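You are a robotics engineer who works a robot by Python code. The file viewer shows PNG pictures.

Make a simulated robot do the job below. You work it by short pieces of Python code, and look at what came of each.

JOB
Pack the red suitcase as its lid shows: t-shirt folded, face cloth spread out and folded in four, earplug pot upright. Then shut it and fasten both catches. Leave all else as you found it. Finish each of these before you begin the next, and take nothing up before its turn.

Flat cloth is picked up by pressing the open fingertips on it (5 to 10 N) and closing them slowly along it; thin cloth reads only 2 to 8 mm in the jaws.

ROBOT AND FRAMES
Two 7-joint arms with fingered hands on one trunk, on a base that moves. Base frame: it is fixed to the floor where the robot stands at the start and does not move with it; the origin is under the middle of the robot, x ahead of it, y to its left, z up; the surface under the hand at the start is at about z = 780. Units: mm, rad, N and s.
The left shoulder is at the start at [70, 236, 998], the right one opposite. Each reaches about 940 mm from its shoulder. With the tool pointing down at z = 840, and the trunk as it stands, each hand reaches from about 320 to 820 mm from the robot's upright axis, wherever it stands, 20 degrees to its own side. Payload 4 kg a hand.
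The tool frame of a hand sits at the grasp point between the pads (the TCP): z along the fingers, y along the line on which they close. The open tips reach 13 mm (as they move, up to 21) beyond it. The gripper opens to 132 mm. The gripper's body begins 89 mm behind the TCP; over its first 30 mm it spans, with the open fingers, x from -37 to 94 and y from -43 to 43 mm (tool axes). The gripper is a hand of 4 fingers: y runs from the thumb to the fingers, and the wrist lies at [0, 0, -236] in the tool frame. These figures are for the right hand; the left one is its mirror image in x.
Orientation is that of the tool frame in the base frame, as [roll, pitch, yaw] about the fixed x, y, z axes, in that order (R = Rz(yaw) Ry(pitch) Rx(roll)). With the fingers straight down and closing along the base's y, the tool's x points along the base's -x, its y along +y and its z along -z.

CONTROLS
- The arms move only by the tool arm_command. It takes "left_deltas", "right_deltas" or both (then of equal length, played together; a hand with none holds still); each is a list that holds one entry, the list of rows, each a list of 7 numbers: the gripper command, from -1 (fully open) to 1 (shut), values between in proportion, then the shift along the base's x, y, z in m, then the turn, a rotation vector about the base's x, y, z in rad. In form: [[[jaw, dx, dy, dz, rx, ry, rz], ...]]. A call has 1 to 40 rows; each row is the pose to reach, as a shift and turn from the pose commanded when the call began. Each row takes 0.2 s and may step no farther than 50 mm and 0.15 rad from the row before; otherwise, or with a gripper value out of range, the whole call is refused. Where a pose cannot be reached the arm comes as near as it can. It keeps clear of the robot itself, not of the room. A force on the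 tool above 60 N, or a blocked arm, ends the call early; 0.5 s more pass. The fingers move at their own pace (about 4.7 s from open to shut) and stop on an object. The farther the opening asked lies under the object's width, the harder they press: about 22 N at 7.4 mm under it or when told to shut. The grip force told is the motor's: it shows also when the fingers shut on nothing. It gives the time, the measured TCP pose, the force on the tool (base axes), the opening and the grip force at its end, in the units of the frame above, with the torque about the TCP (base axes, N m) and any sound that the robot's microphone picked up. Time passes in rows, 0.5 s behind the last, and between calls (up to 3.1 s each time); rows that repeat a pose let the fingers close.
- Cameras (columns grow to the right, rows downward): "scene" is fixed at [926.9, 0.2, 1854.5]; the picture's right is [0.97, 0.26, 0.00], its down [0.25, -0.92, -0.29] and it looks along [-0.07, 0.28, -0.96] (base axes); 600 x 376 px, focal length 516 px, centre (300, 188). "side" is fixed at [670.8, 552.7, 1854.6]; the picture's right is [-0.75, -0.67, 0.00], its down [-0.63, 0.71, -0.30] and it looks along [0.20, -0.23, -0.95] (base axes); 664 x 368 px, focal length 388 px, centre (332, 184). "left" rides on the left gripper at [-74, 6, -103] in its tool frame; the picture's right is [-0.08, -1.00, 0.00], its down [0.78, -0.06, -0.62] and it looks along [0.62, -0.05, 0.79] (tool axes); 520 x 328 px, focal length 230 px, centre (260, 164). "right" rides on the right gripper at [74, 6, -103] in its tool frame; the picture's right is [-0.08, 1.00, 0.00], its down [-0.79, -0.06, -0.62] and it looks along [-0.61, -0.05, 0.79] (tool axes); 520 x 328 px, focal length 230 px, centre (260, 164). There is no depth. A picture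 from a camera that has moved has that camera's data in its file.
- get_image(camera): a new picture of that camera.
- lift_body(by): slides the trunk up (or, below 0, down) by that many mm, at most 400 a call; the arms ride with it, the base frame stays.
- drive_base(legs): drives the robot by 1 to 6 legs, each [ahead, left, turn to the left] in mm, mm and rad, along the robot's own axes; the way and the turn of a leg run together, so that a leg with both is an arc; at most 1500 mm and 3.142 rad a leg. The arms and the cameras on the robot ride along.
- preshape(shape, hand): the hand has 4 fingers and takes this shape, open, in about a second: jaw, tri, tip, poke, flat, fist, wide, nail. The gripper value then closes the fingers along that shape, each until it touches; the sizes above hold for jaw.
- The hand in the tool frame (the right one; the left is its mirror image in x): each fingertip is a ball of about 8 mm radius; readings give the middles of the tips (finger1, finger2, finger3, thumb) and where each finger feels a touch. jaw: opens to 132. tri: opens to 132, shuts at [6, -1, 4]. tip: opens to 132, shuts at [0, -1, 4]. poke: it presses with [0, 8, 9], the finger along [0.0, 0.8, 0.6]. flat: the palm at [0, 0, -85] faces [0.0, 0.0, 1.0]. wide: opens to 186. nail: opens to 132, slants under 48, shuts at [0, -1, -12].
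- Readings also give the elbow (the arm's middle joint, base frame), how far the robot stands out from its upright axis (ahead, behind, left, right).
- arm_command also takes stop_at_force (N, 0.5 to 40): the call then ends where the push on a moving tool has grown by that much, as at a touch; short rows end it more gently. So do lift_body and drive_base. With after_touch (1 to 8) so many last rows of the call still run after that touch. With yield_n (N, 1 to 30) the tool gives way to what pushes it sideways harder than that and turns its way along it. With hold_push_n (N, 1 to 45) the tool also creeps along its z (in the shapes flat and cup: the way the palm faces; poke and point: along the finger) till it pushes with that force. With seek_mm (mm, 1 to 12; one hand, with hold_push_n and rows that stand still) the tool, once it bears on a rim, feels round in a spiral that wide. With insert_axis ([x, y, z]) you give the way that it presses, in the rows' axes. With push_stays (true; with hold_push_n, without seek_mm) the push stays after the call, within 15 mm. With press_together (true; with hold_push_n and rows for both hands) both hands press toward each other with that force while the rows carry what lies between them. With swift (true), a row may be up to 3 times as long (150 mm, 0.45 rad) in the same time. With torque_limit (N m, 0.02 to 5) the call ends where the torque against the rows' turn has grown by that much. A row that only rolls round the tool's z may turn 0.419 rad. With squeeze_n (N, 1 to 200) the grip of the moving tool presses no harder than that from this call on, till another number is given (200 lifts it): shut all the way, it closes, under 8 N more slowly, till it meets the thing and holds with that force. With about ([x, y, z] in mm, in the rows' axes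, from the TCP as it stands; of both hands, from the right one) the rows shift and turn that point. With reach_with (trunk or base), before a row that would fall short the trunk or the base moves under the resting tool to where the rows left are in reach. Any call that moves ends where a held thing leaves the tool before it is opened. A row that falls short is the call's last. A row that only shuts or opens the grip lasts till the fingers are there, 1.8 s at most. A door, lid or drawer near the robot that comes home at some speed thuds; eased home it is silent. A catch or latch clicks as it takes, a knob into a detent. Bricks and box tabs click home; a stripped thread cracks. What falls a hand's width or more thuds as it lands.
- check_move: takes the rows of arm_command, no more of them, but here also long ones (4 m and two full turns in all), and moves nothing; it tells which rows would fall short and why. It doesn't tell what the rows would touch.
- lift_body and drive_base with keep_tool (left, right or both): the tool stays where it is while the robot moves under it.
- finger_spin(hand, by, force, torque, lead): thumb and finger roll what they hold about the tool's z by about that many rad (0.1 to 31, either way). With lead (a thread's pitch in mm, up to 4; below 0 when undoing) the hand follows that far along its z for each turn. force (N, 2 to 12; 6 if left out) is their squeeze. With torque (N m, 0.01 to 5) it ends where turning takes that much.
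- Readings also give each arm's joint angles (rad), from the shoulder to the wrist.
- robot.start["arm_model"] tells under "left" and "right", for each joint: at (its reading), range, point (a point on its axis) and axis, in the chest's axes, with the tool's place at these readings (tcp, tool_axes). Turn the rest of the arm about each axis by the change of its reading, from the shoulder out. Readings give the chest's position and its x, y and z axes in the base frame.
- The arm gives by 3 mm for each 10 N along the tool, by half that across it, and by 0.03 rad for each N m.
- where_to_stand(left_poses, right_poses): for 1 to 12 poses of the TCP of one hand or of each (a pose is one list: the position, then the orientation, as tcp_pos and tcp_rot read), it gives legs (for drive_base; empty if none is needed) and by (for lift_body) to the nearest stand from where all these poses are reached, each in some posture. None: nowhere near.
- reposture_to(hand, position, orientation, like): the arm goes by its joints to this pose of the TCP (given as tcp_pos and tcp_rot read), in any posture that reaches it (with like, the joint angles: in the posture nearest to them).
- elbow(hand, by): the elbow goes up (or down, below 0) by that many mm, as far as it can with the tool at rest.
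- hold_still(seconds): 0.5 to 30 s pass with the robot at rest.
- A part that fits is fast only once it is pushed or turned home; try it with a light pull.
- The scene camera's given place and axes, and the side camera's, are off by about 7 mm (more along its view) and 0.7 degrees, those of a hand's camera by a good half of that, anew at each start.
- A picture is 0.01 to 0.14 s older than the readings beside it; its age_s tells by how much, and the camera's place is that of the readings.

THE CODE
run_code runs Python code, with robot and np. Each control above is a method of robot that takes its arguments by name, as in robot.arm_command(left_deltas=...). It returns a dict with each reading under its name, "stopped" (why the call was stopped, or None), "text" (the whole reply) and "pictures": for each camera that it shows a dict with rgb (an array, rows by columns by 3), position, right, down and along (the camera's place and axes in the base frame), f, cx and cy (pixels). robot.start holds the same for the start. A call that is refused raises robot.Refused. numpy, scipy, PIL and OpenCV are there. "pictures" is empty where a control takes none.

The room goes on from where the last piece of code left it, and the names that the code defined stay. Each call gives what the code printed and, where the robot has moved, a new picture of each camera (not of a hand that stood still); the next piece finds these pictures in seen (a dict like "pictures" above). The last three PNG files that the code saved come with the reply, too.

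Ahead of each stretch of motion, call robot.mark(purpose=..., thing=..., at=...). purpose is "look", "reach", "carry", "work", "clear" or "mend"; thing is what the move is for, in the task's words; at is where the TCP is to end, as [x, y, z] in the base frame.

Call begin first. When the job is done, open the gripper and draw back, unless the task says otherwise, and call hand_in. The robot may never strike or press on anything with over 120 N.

Request:
begin()

```text
The code runs in /workdir/runs/start0.
t: 0.0
left_tcp_pos: [433.9, 405.8, 975.9]
left_tcp_rot: [3.138, 0.003, 3.136]
left_wrist_force: [0.0, 0.0, 0.0]
left_wrist_torque: [0.0, 0.0, 0.0]
left_opening: 131.8
left_grip_force: 0.1
left_shape: jaw
left_fingertips: [[-22.8, 74.3, 5.1], [0.8, 74.5, 4.9], [22.3, 74.3, 4.8], [0.0, -75.7, 3.6]]
left_joint angles: [-0.072, 2.566, 0.19, 1.847, -1.222, 0.942, -2.546]
left_elbow: [121.9, 419.8, 1290.0]
right_tcp_pos: [551.4, 2.7, 1023.0]
right_tcp_rot: [3.137, 0.007, 3.14]
right_wrist_force: [0.0, 0.0, 0.0]
right_wrist_torque: [0.0, 0.0, 0.0]
right_opening: 131.8
right_grip_force: 0.1
right_shape: jaw
right_fingertips: [[22.9, 73.8, 5.5], [0.4, 74.0, 5.6], [-23.0, 73.9, 4.7], [0.1, -75.3, 3.4]]
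right_joint angles: [2.529, -0.208, -2.353, 1.011, -1.464, 1.274, 0.878]
right_elbow: [281.1, -142.0, 1258.8]
trunk travel left (down, up): [-477.0, 463.0]
robot x, y, heading: [-1.9, -0.9, 0.001]
stands out: [610.0, 290.0, 500.0, 300.0]
chest position: [2.9, 1.7, 997.6]
chest axes: [[1.0, 0.0, -0.0029], [0.0, 1.0, -0.0016], [0.0029, 0.0016, 1.0]]
at 0 s; pictures: scene, right, left, side
```

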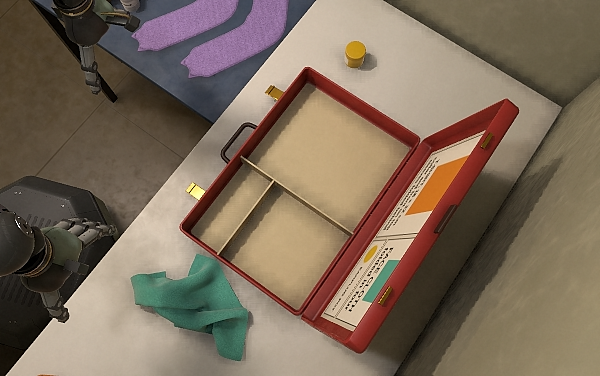

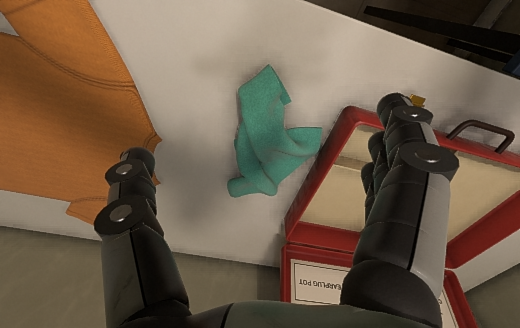

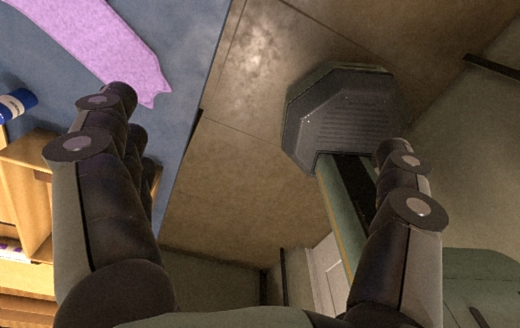

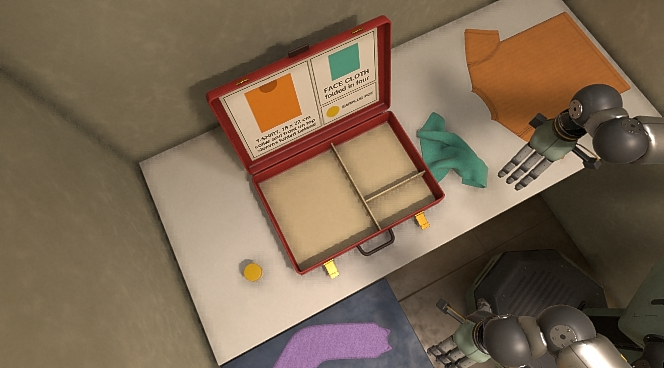

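```python
from PIL import Image
import cv2, os
S=robot.start
print(S.keys())
print(S['arm_model'])
for k,p in S['pictures'].items():
    print(k,{a:(b if a!='rgb' else b.shape) for a,b in p.items()})
def crop(p,box,s,name):
    im=Image.fromarray(p['rgb']).crop(box)
    im=im.resize((im.width*s,im.height*s),Image.BICUBIC); im.save(name)
crop(S['pictures']['side'],(200,10,410,180),6,'a.png')
crop(S['pictures']['side'],(400,0,664,210),5,'b.png')
crop(S['pictures']['scene'],(100,20,560,376),3,'c.png')
```

```text
dict_keys(['stopped', 'text', 't', 'left_tcp_pos', 'left_tcp_rot', 'left_wrist_force', 'left_wrist_torque', 'left_opening', 'left_grip_force', 'left_shape', 'left_fingertips', 'left_joint angles', 'left_elbow', 'right_tcp_pos', 'right_tcp_rot', 'right_wrist_force', 'right_wrist_torque', 'right_opening', 'right_grip_force', 'right_shape', 'right_fingertips', 'right_joint angles', 'right_elbow', 'trunk travel left (down, up)', 'robot x, y, heading', 'stands out', 'chest position', 'chest axes', 'pictures', 'arm_model'])
{'left': {'at': [-0.07138, 2.56563, 0.19024, 1.84708, -1.22121, 0.943, -2.54678], 'range': [[-1.15192, 2.96706], [-0.40143, 2.56563], [-2.56563, 2.56563], [0.03491, 2.51327], [-1.46608, 1.46608], [-2.00713, 2.00713], [-3.00197, 3.00197]], 'point': [[67.1, 160.6, 0.7], [67.1, 233.9, 0.9], [73.0, 290.5, 88.1], [118.0, 417.6, 292.9], [389.7, 348.4, 264.0], [426.0, 401.1, 218.6], [426.5, 401.4, 163.6]], 'axis': [[0.0, -1.0, -0.0016], [0.9977, 0.0001, -0.0685], [-0.0574, -0.5433, -0.8376], [0.1521, 0.8244, -0.5452], [-0.3244, -0.4794, -0.8154], [-0.8251, 0.565, -0.0039], [-0.0092, -0.0065, 0.9999]], 'slides': [False, False, False, False, False, False, False], 'tcp': [428.2, 402.6, -17.8], 'tool_axes': [[-0.9999, 0.0057, -0.0091], [0.0057, 1.0, 0.0065], [0.0092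, 0.0065, -0.9999]]}, 'right': {'at': [2.52828, -0.20769, -2.35253, 1.01055, -1.46363, 1.27374, 0.87755], 'range': [[-1.15192, 2.96706], [-0.40143, 2.56563], [-2.56563, 2.56563], [0.03491, 2.51327], [-1.46608, 1.46608], [-2.00713, 2.00713], [-3.00197, 3.00197]], 'point': [[67.1, -163.9, 0.2], [67.1, -237.1, 0.1], [125.5, -215.8, 83.7], [277.4, -144.1, 262.3], [484.7, 45.2, 287.8], [542.6, -2.7, 265.1], [543.2, -2.2, 210.1]], 'axis': [[0.0, -1.0, -0.0016], [0.8194, 0.0009, -0.5732], [0.5609, 0.2049, 0.8021], [-0.6648, 0.6889, 0.2889], [0.2129, -0.196, 0.9572], [0.6409, 0.7675, 0.0146], [0.0123, 0.0087, -0.9999]], 'slides': [False, False, False, False, False, False, False], 'tcp': [545.5, -0.6, 28.8], 'tool_axes': [[-0.9999, 0.0026, -0.0123], [0.0025, 1.0, 0.0087], [0.0123, 0.0087, -0.9999]]}}
scene {'position': array([9.2690e+02, 2.0000e-01, 1.8545e+03]), 'right': array([0.9663, 0.2575, 0.    ]), 'down': array([ 0.2464, -0.9245, -0.2907]), 'along': array([-0.0749,  0.2809, -0.9568]), 'f': 516.5, 'cx': 300.0, 'cy': 188.0, 'age_s': 0.033, 'rgb': (376, 600, 3)}
right {'position': array([ 476.4,    7.6, 1125.6]), 'right': array([0.0803, 0.9968, 0.0065]), 'down': array([ 0.7809, -0.067 ,  0.6212]), 'along': array([ 0.6196, -0.0447, -0.7836]), 'f': 230.3, 'cx': 260.0, 'cy': 164.0, 'age_s': 0.028, 'rgb': (328, 520, 3)}
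left {'position': array([ 508.7,  410.6, 1078.9]), 'right': array([ 0.0714, -0.9974, -0.0034]), 'down': array([-0.7873, -0.0585,  0.6138]), 'along': array([-0.6124, -0.0411, -0.7895]), 'f': 230.3, 'cx': 260.0, 'cy': 164.0, 'age_s': 0.038, 'rgb': (328, 520, 3)}
side {'position': array([ 670.8,  552.7, 1854.6]), 'right': array([-0.7466, -0.6653,  0.    ]), 'down': array([-0.6338,  0.7113, -0.304 ]), 'along': array([ 0.2022, -0.227 , -0.9527]), 'f': 388.4, 'cx': 332.0, 'cy': 184.0, 'age_s': 0.022, 'rgb': (368, 664, 3)}
at 0 s; pictures: a.png, b.png, c.png
```

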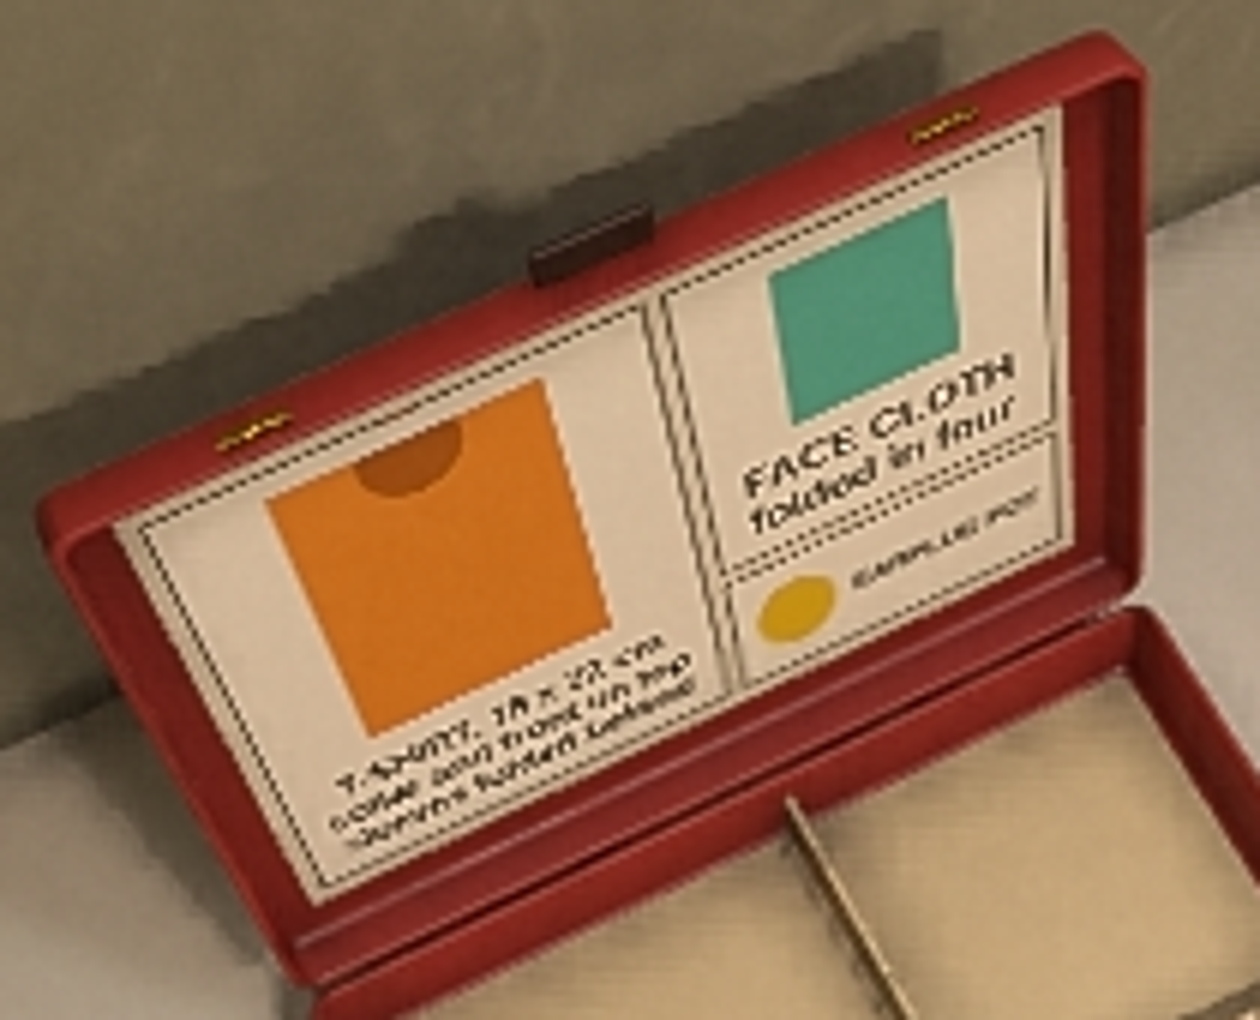

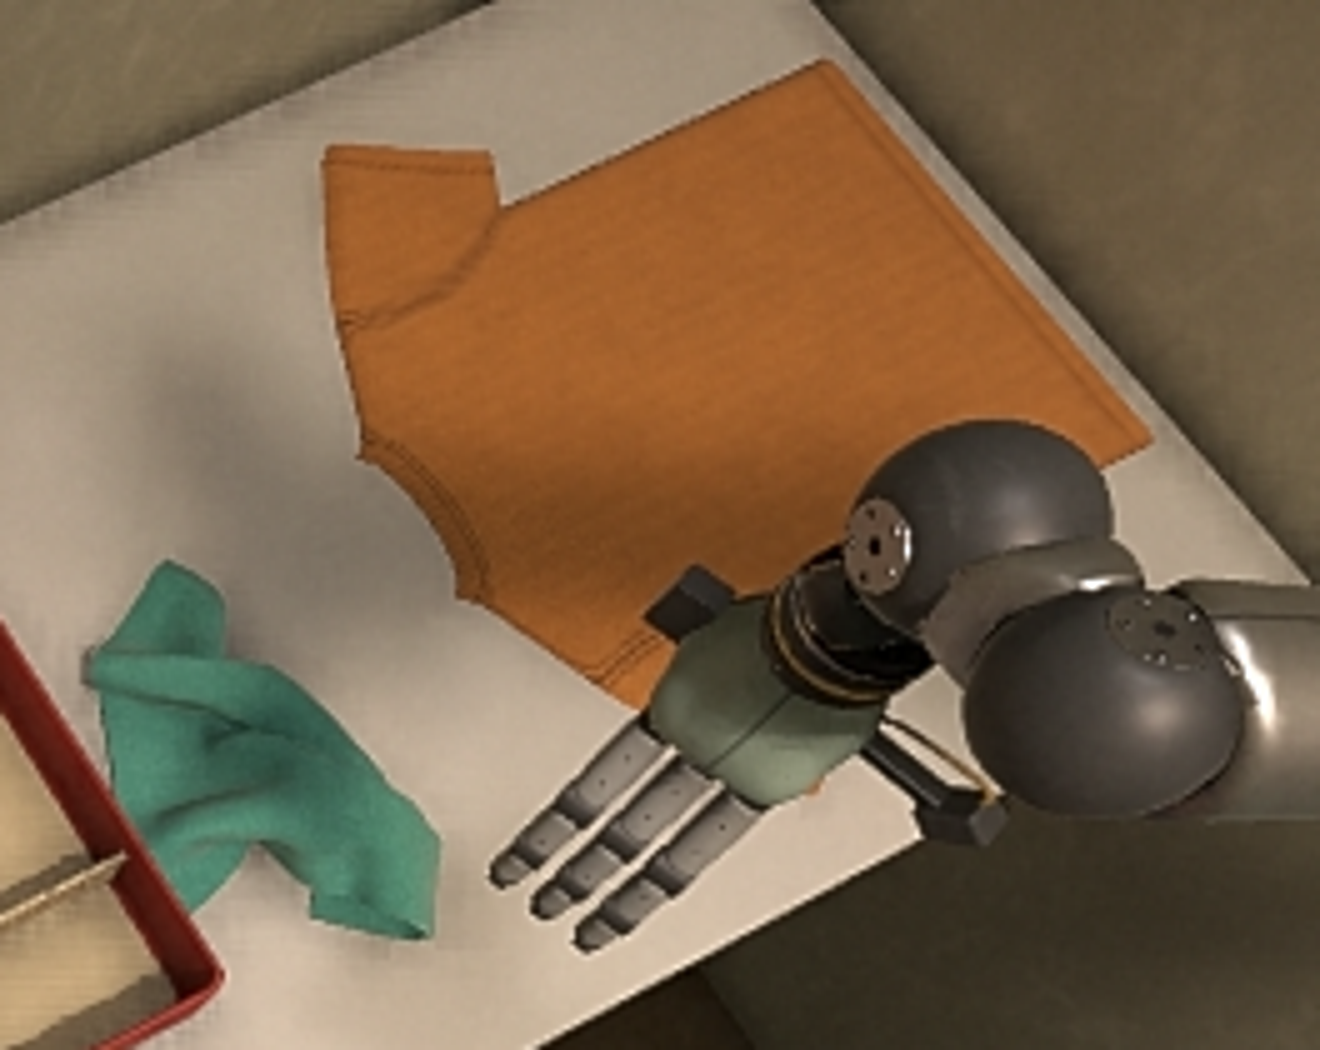

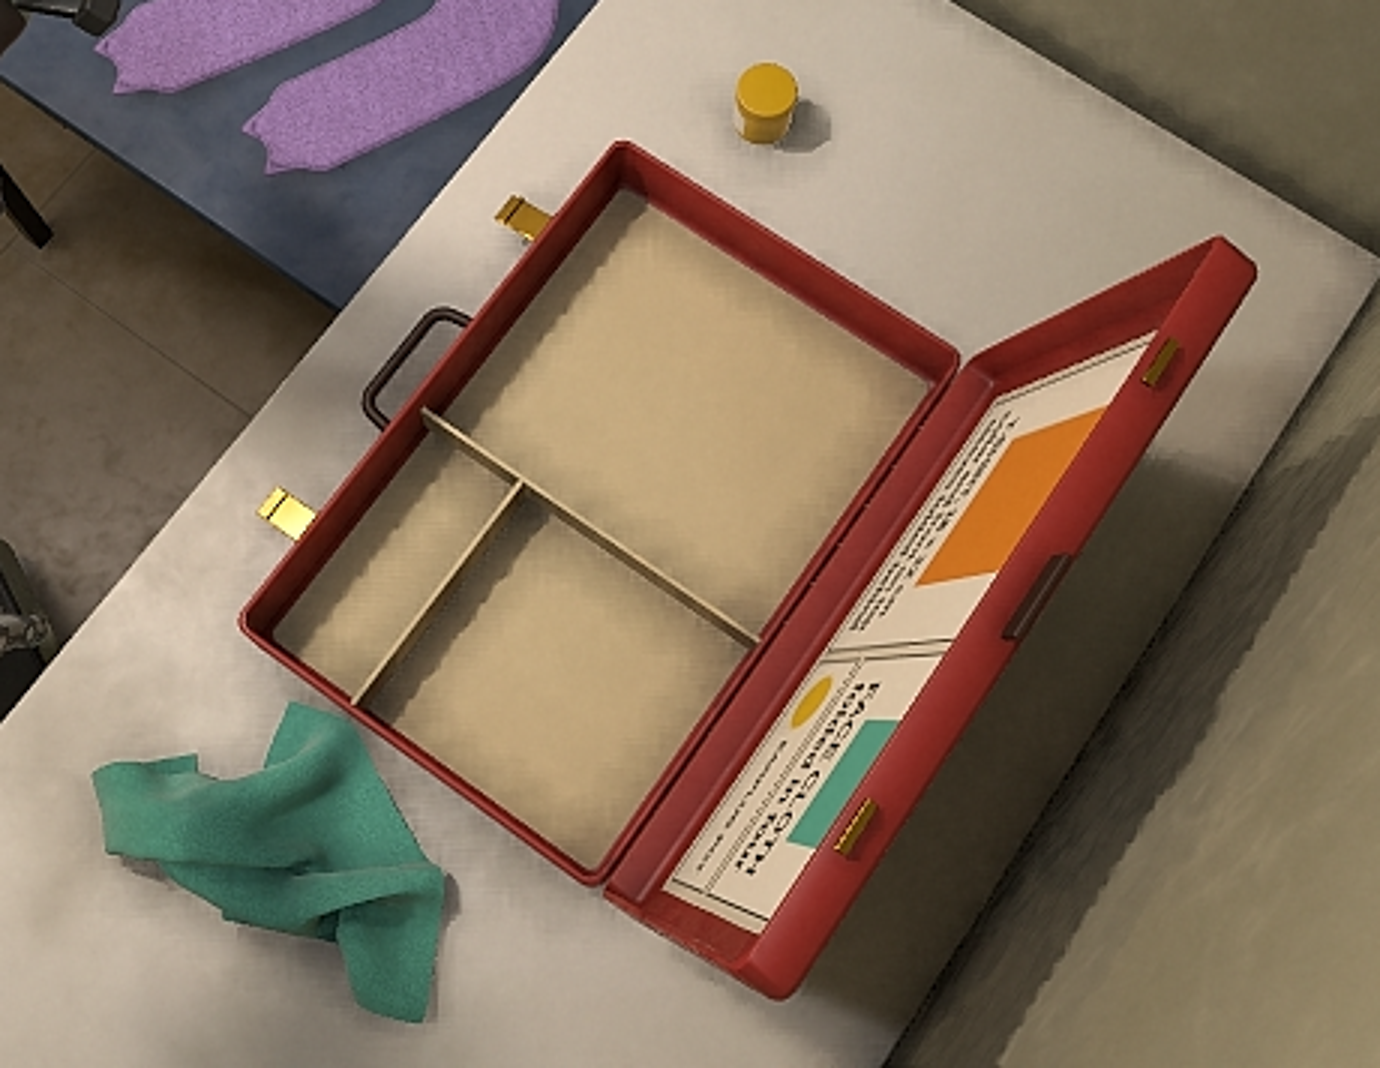

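```python
def cam(name):
    return robot.get_image(camera=name)['pictures'][name]
def ray(p,u,v):
    d=p['along']+p['right']*(u-p['cx'])/p['f']+p['down']*(v-p['cy'])/p['f']
    return np.array(p['position'],float),d/np.linalg.norm(d)
def onz(p,u,v,z=780):
    o,d=ray(p,u,v); return o+d*(z-o[2])/d[2]
def proj(p,X):
    X=np.asarray(X,float)-p['position']
    w=X@p['along']
    return np.stack([p['cx']+p['f']*(X@p['right'])/w,p['cy']+p['f']*(X@p['down'])/w],-1)
def tri(*obs):
    A=np.zeros((3,3));b=np.zeros(3);rs=[]
    for p,u,v in obs:
        o,d=ray(p,u,v);M=np.eye(3)-np.outer(d,d);A+=M;b+=M@o;rs.append((o,M))
    X=np.linalg.solve(A,b)
    return X,[round(float(np.linalg.norm(M@(X-o))),1) for o,M in rs]
def avg(name,n=6):
    ps=[cam(name) for i in range(n)]
    p=dict(ps[-1]);p['rgb']=np.mean([q['rgb'] for q in ps],0).astype(np.uint8);return p
sd=avg('side');sc=avg('scene');rt=avg('right')
print([np.abs(cam('side')['rgb'].astype(int)-sd['rgb']).mean()])
src=np.float32([[115/6+200,522/6+10],[1058/6+200,103/6+10],[1075/6+200,543/6+10],[315/6+200,903/6+10]])-0.5
H=cv2.getPerspectiveTransform(src,np.float32([[0,0],[1400,0],[1400,850],[0,850]]))
Image.fromarray(cv2.warpPerspective(sd['rgb'],H,(1400,850),flags=cv2.INTER_LANCZOS4)).save('a.png')
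def top(p,x0,x1,y0,y1,z=780,s=1.0,grid=100):
    # picture: up = +x, left = +y
    xs=np.arange(x1,x0,-1/s);ys=np.arange(y1,y0,-1/s)
    Y,X=np.meshgrid(ys,xs)
    P=np.stack([X,Y,np.full_like(X,z)],-1)
    uv=proj(p,P).astype(np.float32)-0.5
    im=cv2.remap(p['rgb'],uv[...,0],uv[...,1],cv2.INTER_CUBIC)
    if grid:
        for x in np.arange(np.ceil(x0/grid)*grid,x1,grid):
            r=int((x1-x)*s);cv2.line(im,(0,r),(im.shape[1],r),(0,255,255),1);cv2.putText(im,str(int(x)),(2,r-2),0,0.45,(255,255,0),1)
        for y in np.arange(np.ceil(y0/grid)*grid,y1,grid):
            c=int((y1-y)*s);cv2.line(im,(c,0),(c,im.shape[0]),(0,255,255),1);cv2.putText(im,str(int(y)),(c+2,12),0,0.45,(255,255,0),1)
    return im
Image.fromarray(top(sd,-100,1500,-900,900,s=0.8)).save('b.png')
Image.fromarray(top(sc,-100,1500,-900,900,s=0.8)).save('c.png')
```

```text
[np.float64(0.9419498646760956)]
at 0 s; pictures: a.png, b.png, c.png
```

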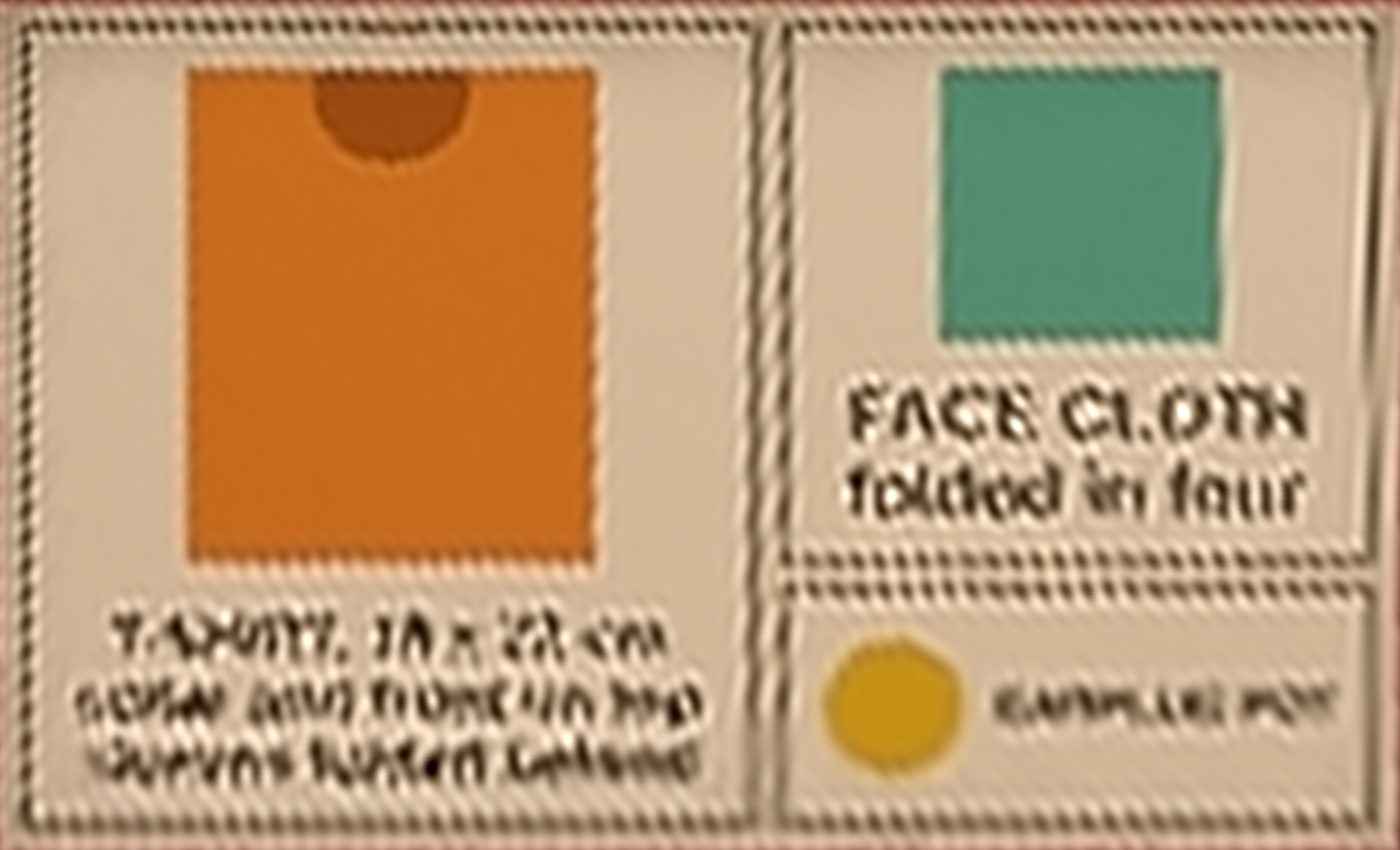

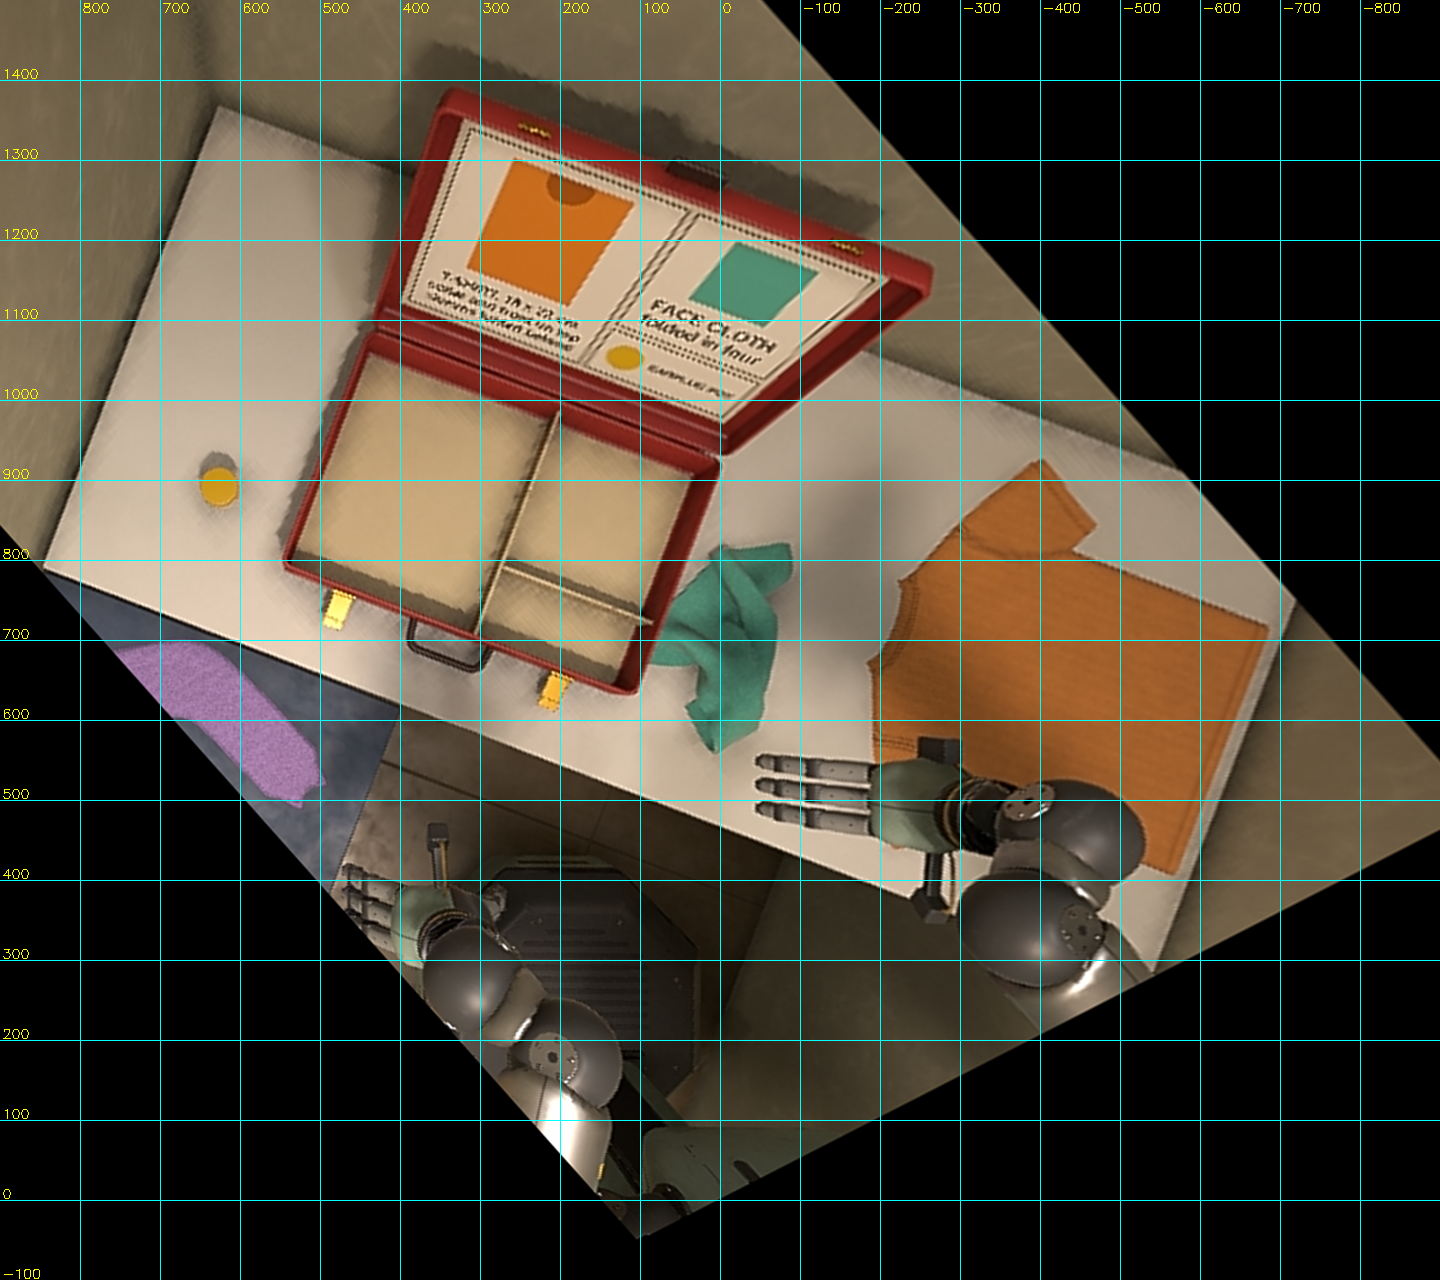

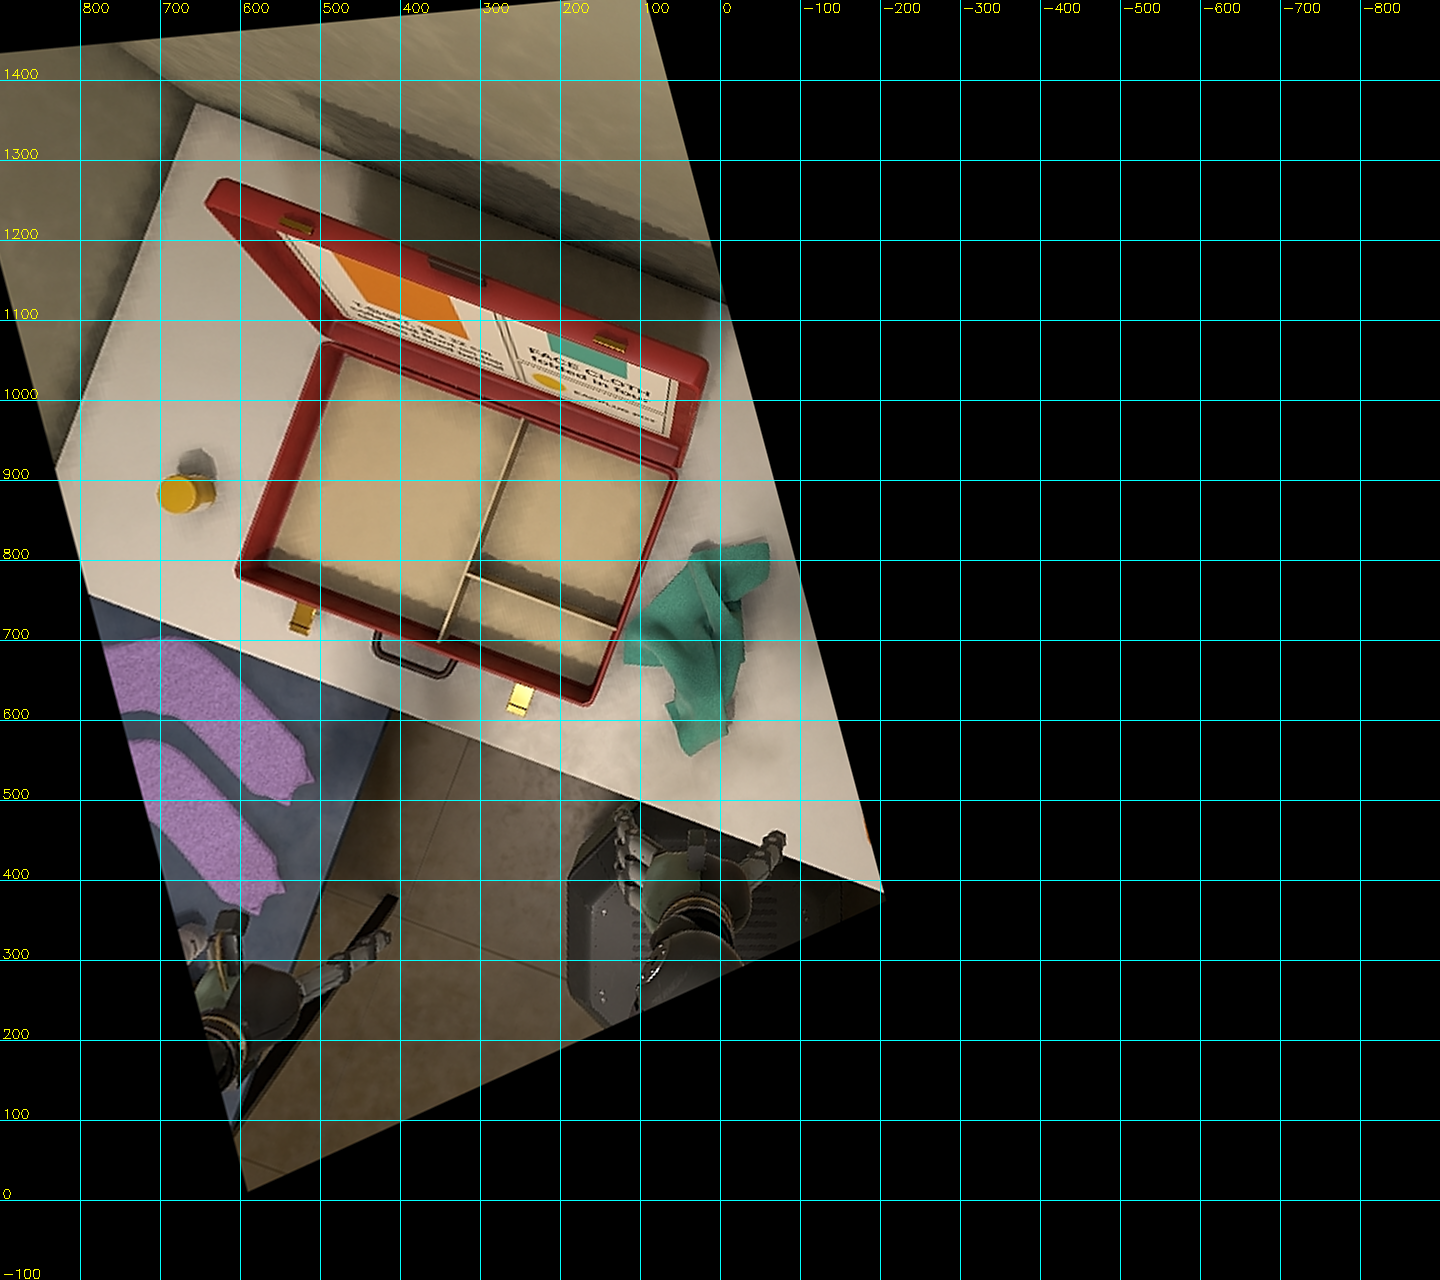

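```python
lf=avg('left')
def zoom(p,box,s,name=None,step=10):
    x0,y0,x1,y1=box
    im=cv2.resize(p['rgb'][y0:y1,x0:x1],None,fx=s,fy=s,interpolation=cv2.INTER_CUBIC).copy()
    for x in range((x0//step+1)*step,x1,step):
        c=int((x-x0)*s);cv2.line(im,(c,0),(c,8),(0,255,255),1);cv2.putText(im,str(x),(c-12,20),0,0.35,(255,255,0),1)
    for y in range((y0//step+1)*step,y1,step):
        r=int((y-y0)*s);cv2.line(im,(0,r),(8,r),(0,255,255),1);cv2.putText(im,str(y),(10,r+4),0,0.35,(255,255,0),1)
    if name: Image.fromarray(im).save(name)
    return im
zoom(rt,(0,0,520,328),3,'a.png',20)
zoom(lf,(0,0,520,328),3,'b.png',20)
zoom(sc,(0,0,260,376),4,'c.png',20)
```

```text
at 0 s; pictures: a.png, b.png, c.png
```

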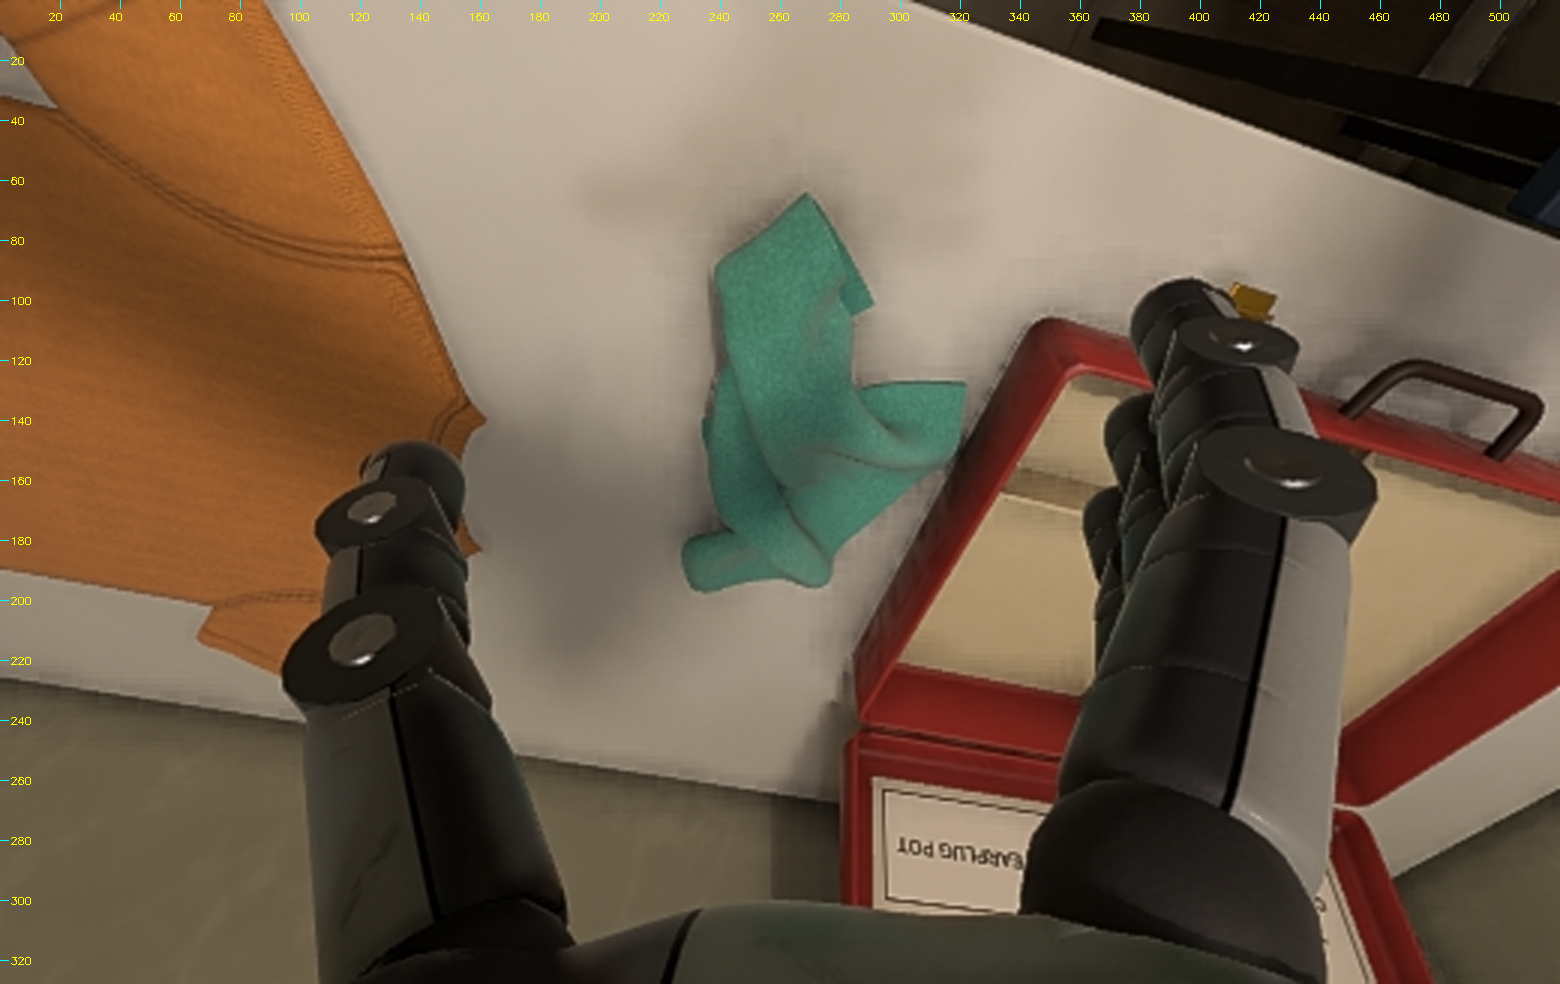

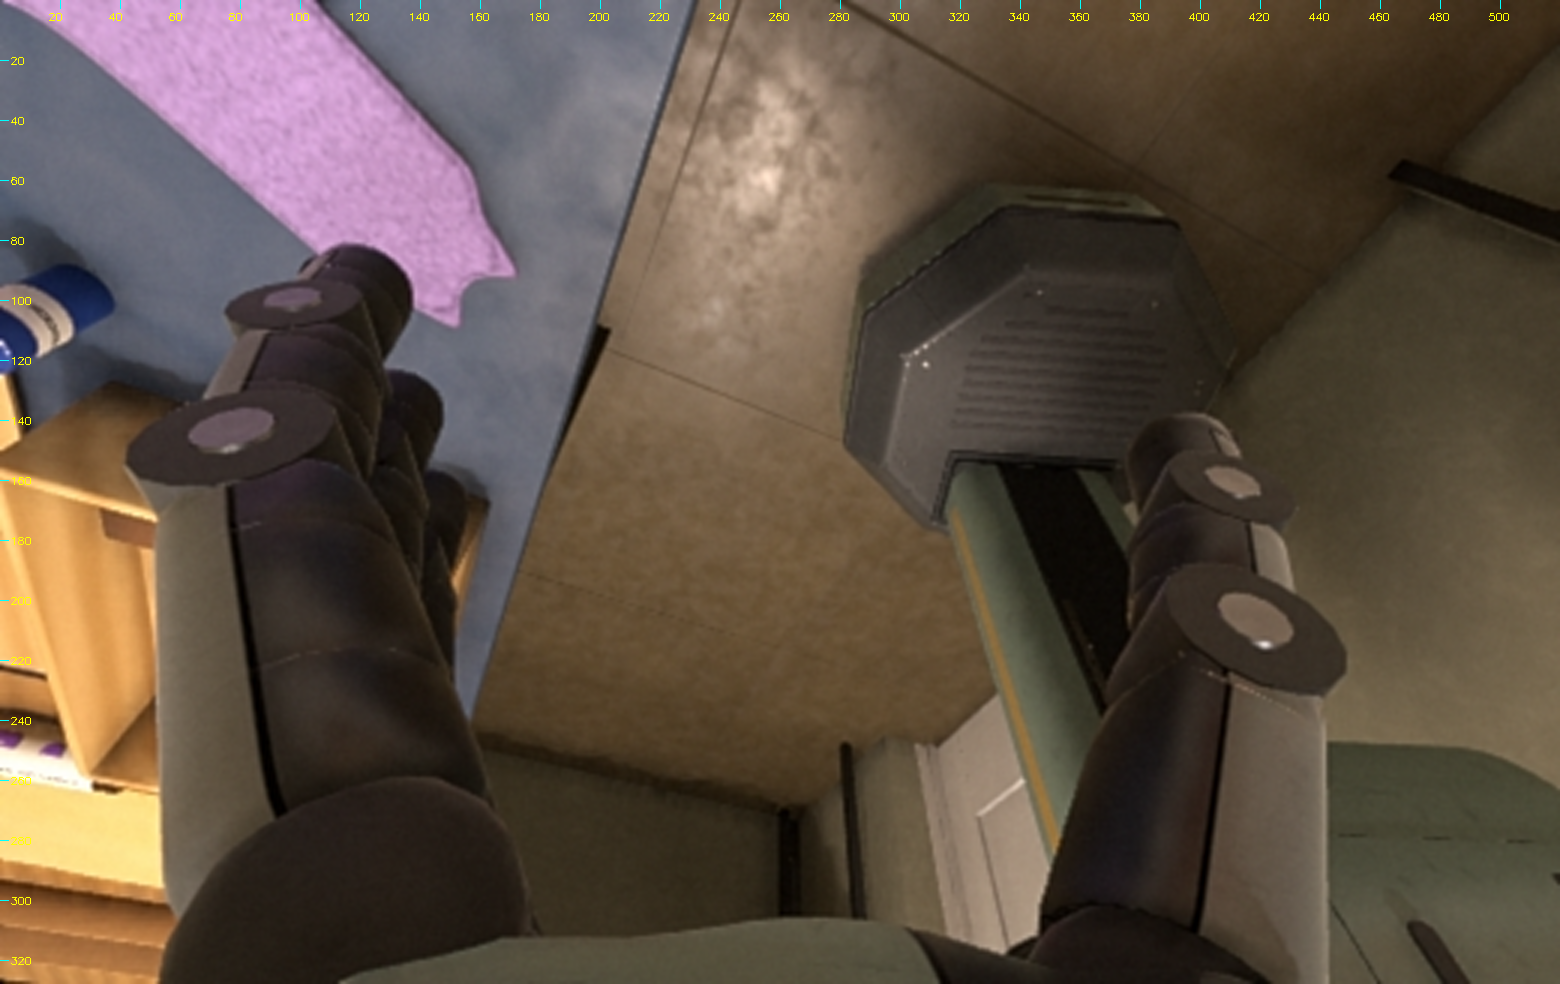

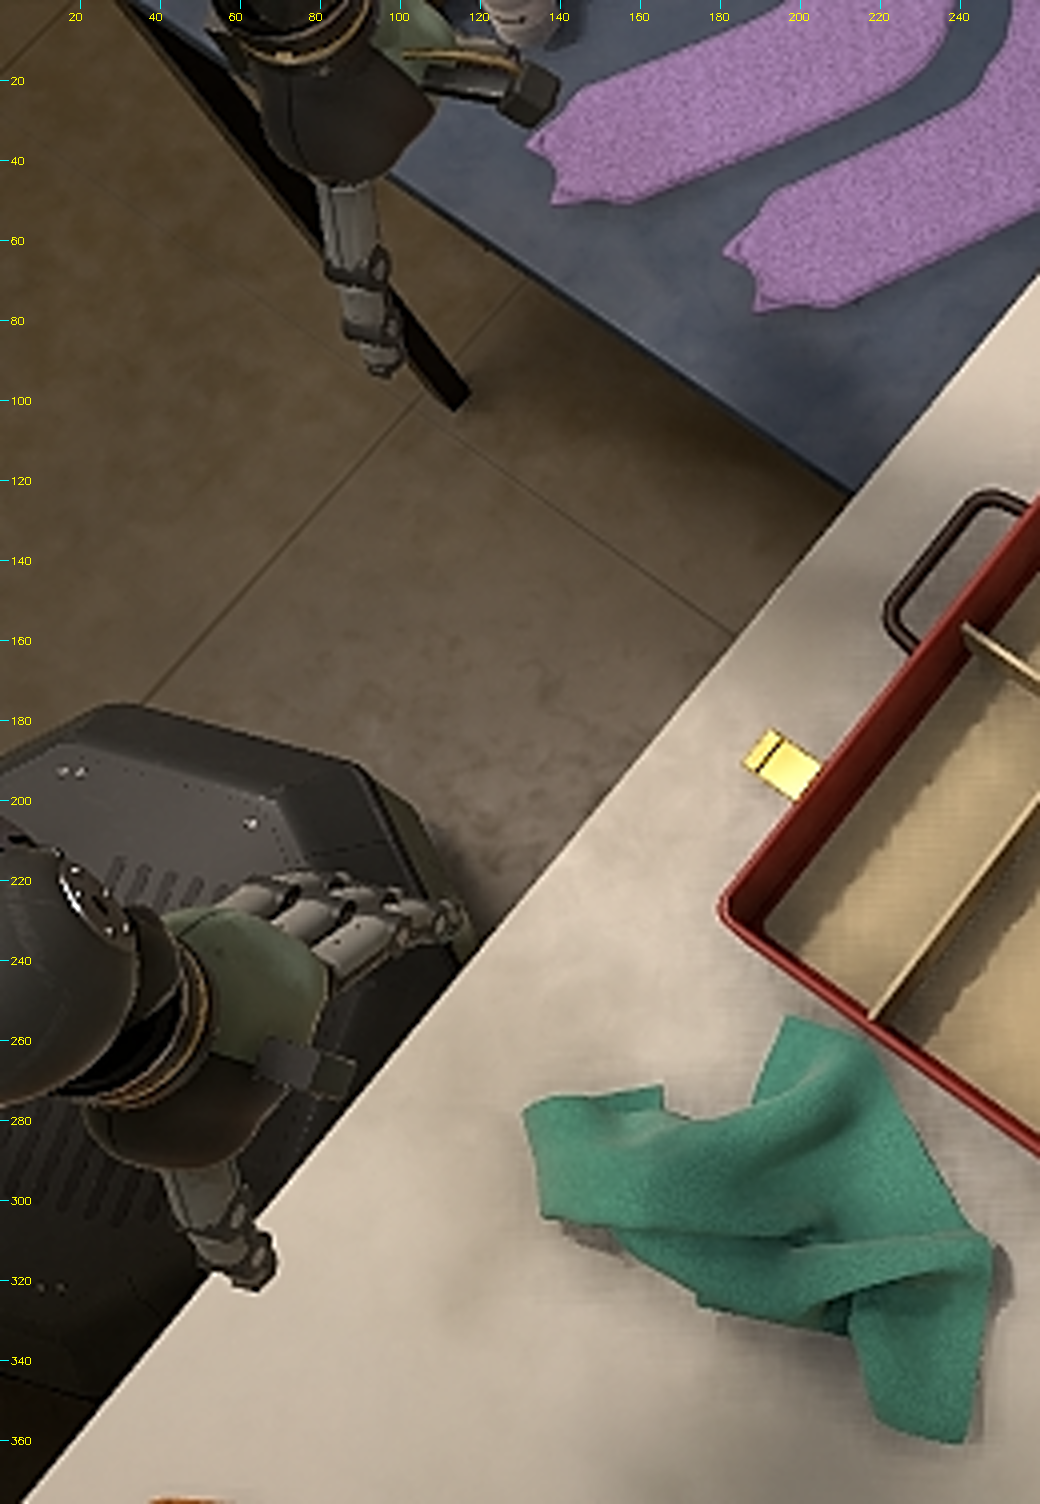

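```python
zoom(sd,(230,100,530,368),5,'a.png',10)
zoom(sc,(170,30,570,376),4,'b.png',10)
zoom(sd,(120,0,420,220),5,'c.png',10)
```

```text
at 0 s; pictures: a.png, b.png, c.png
```

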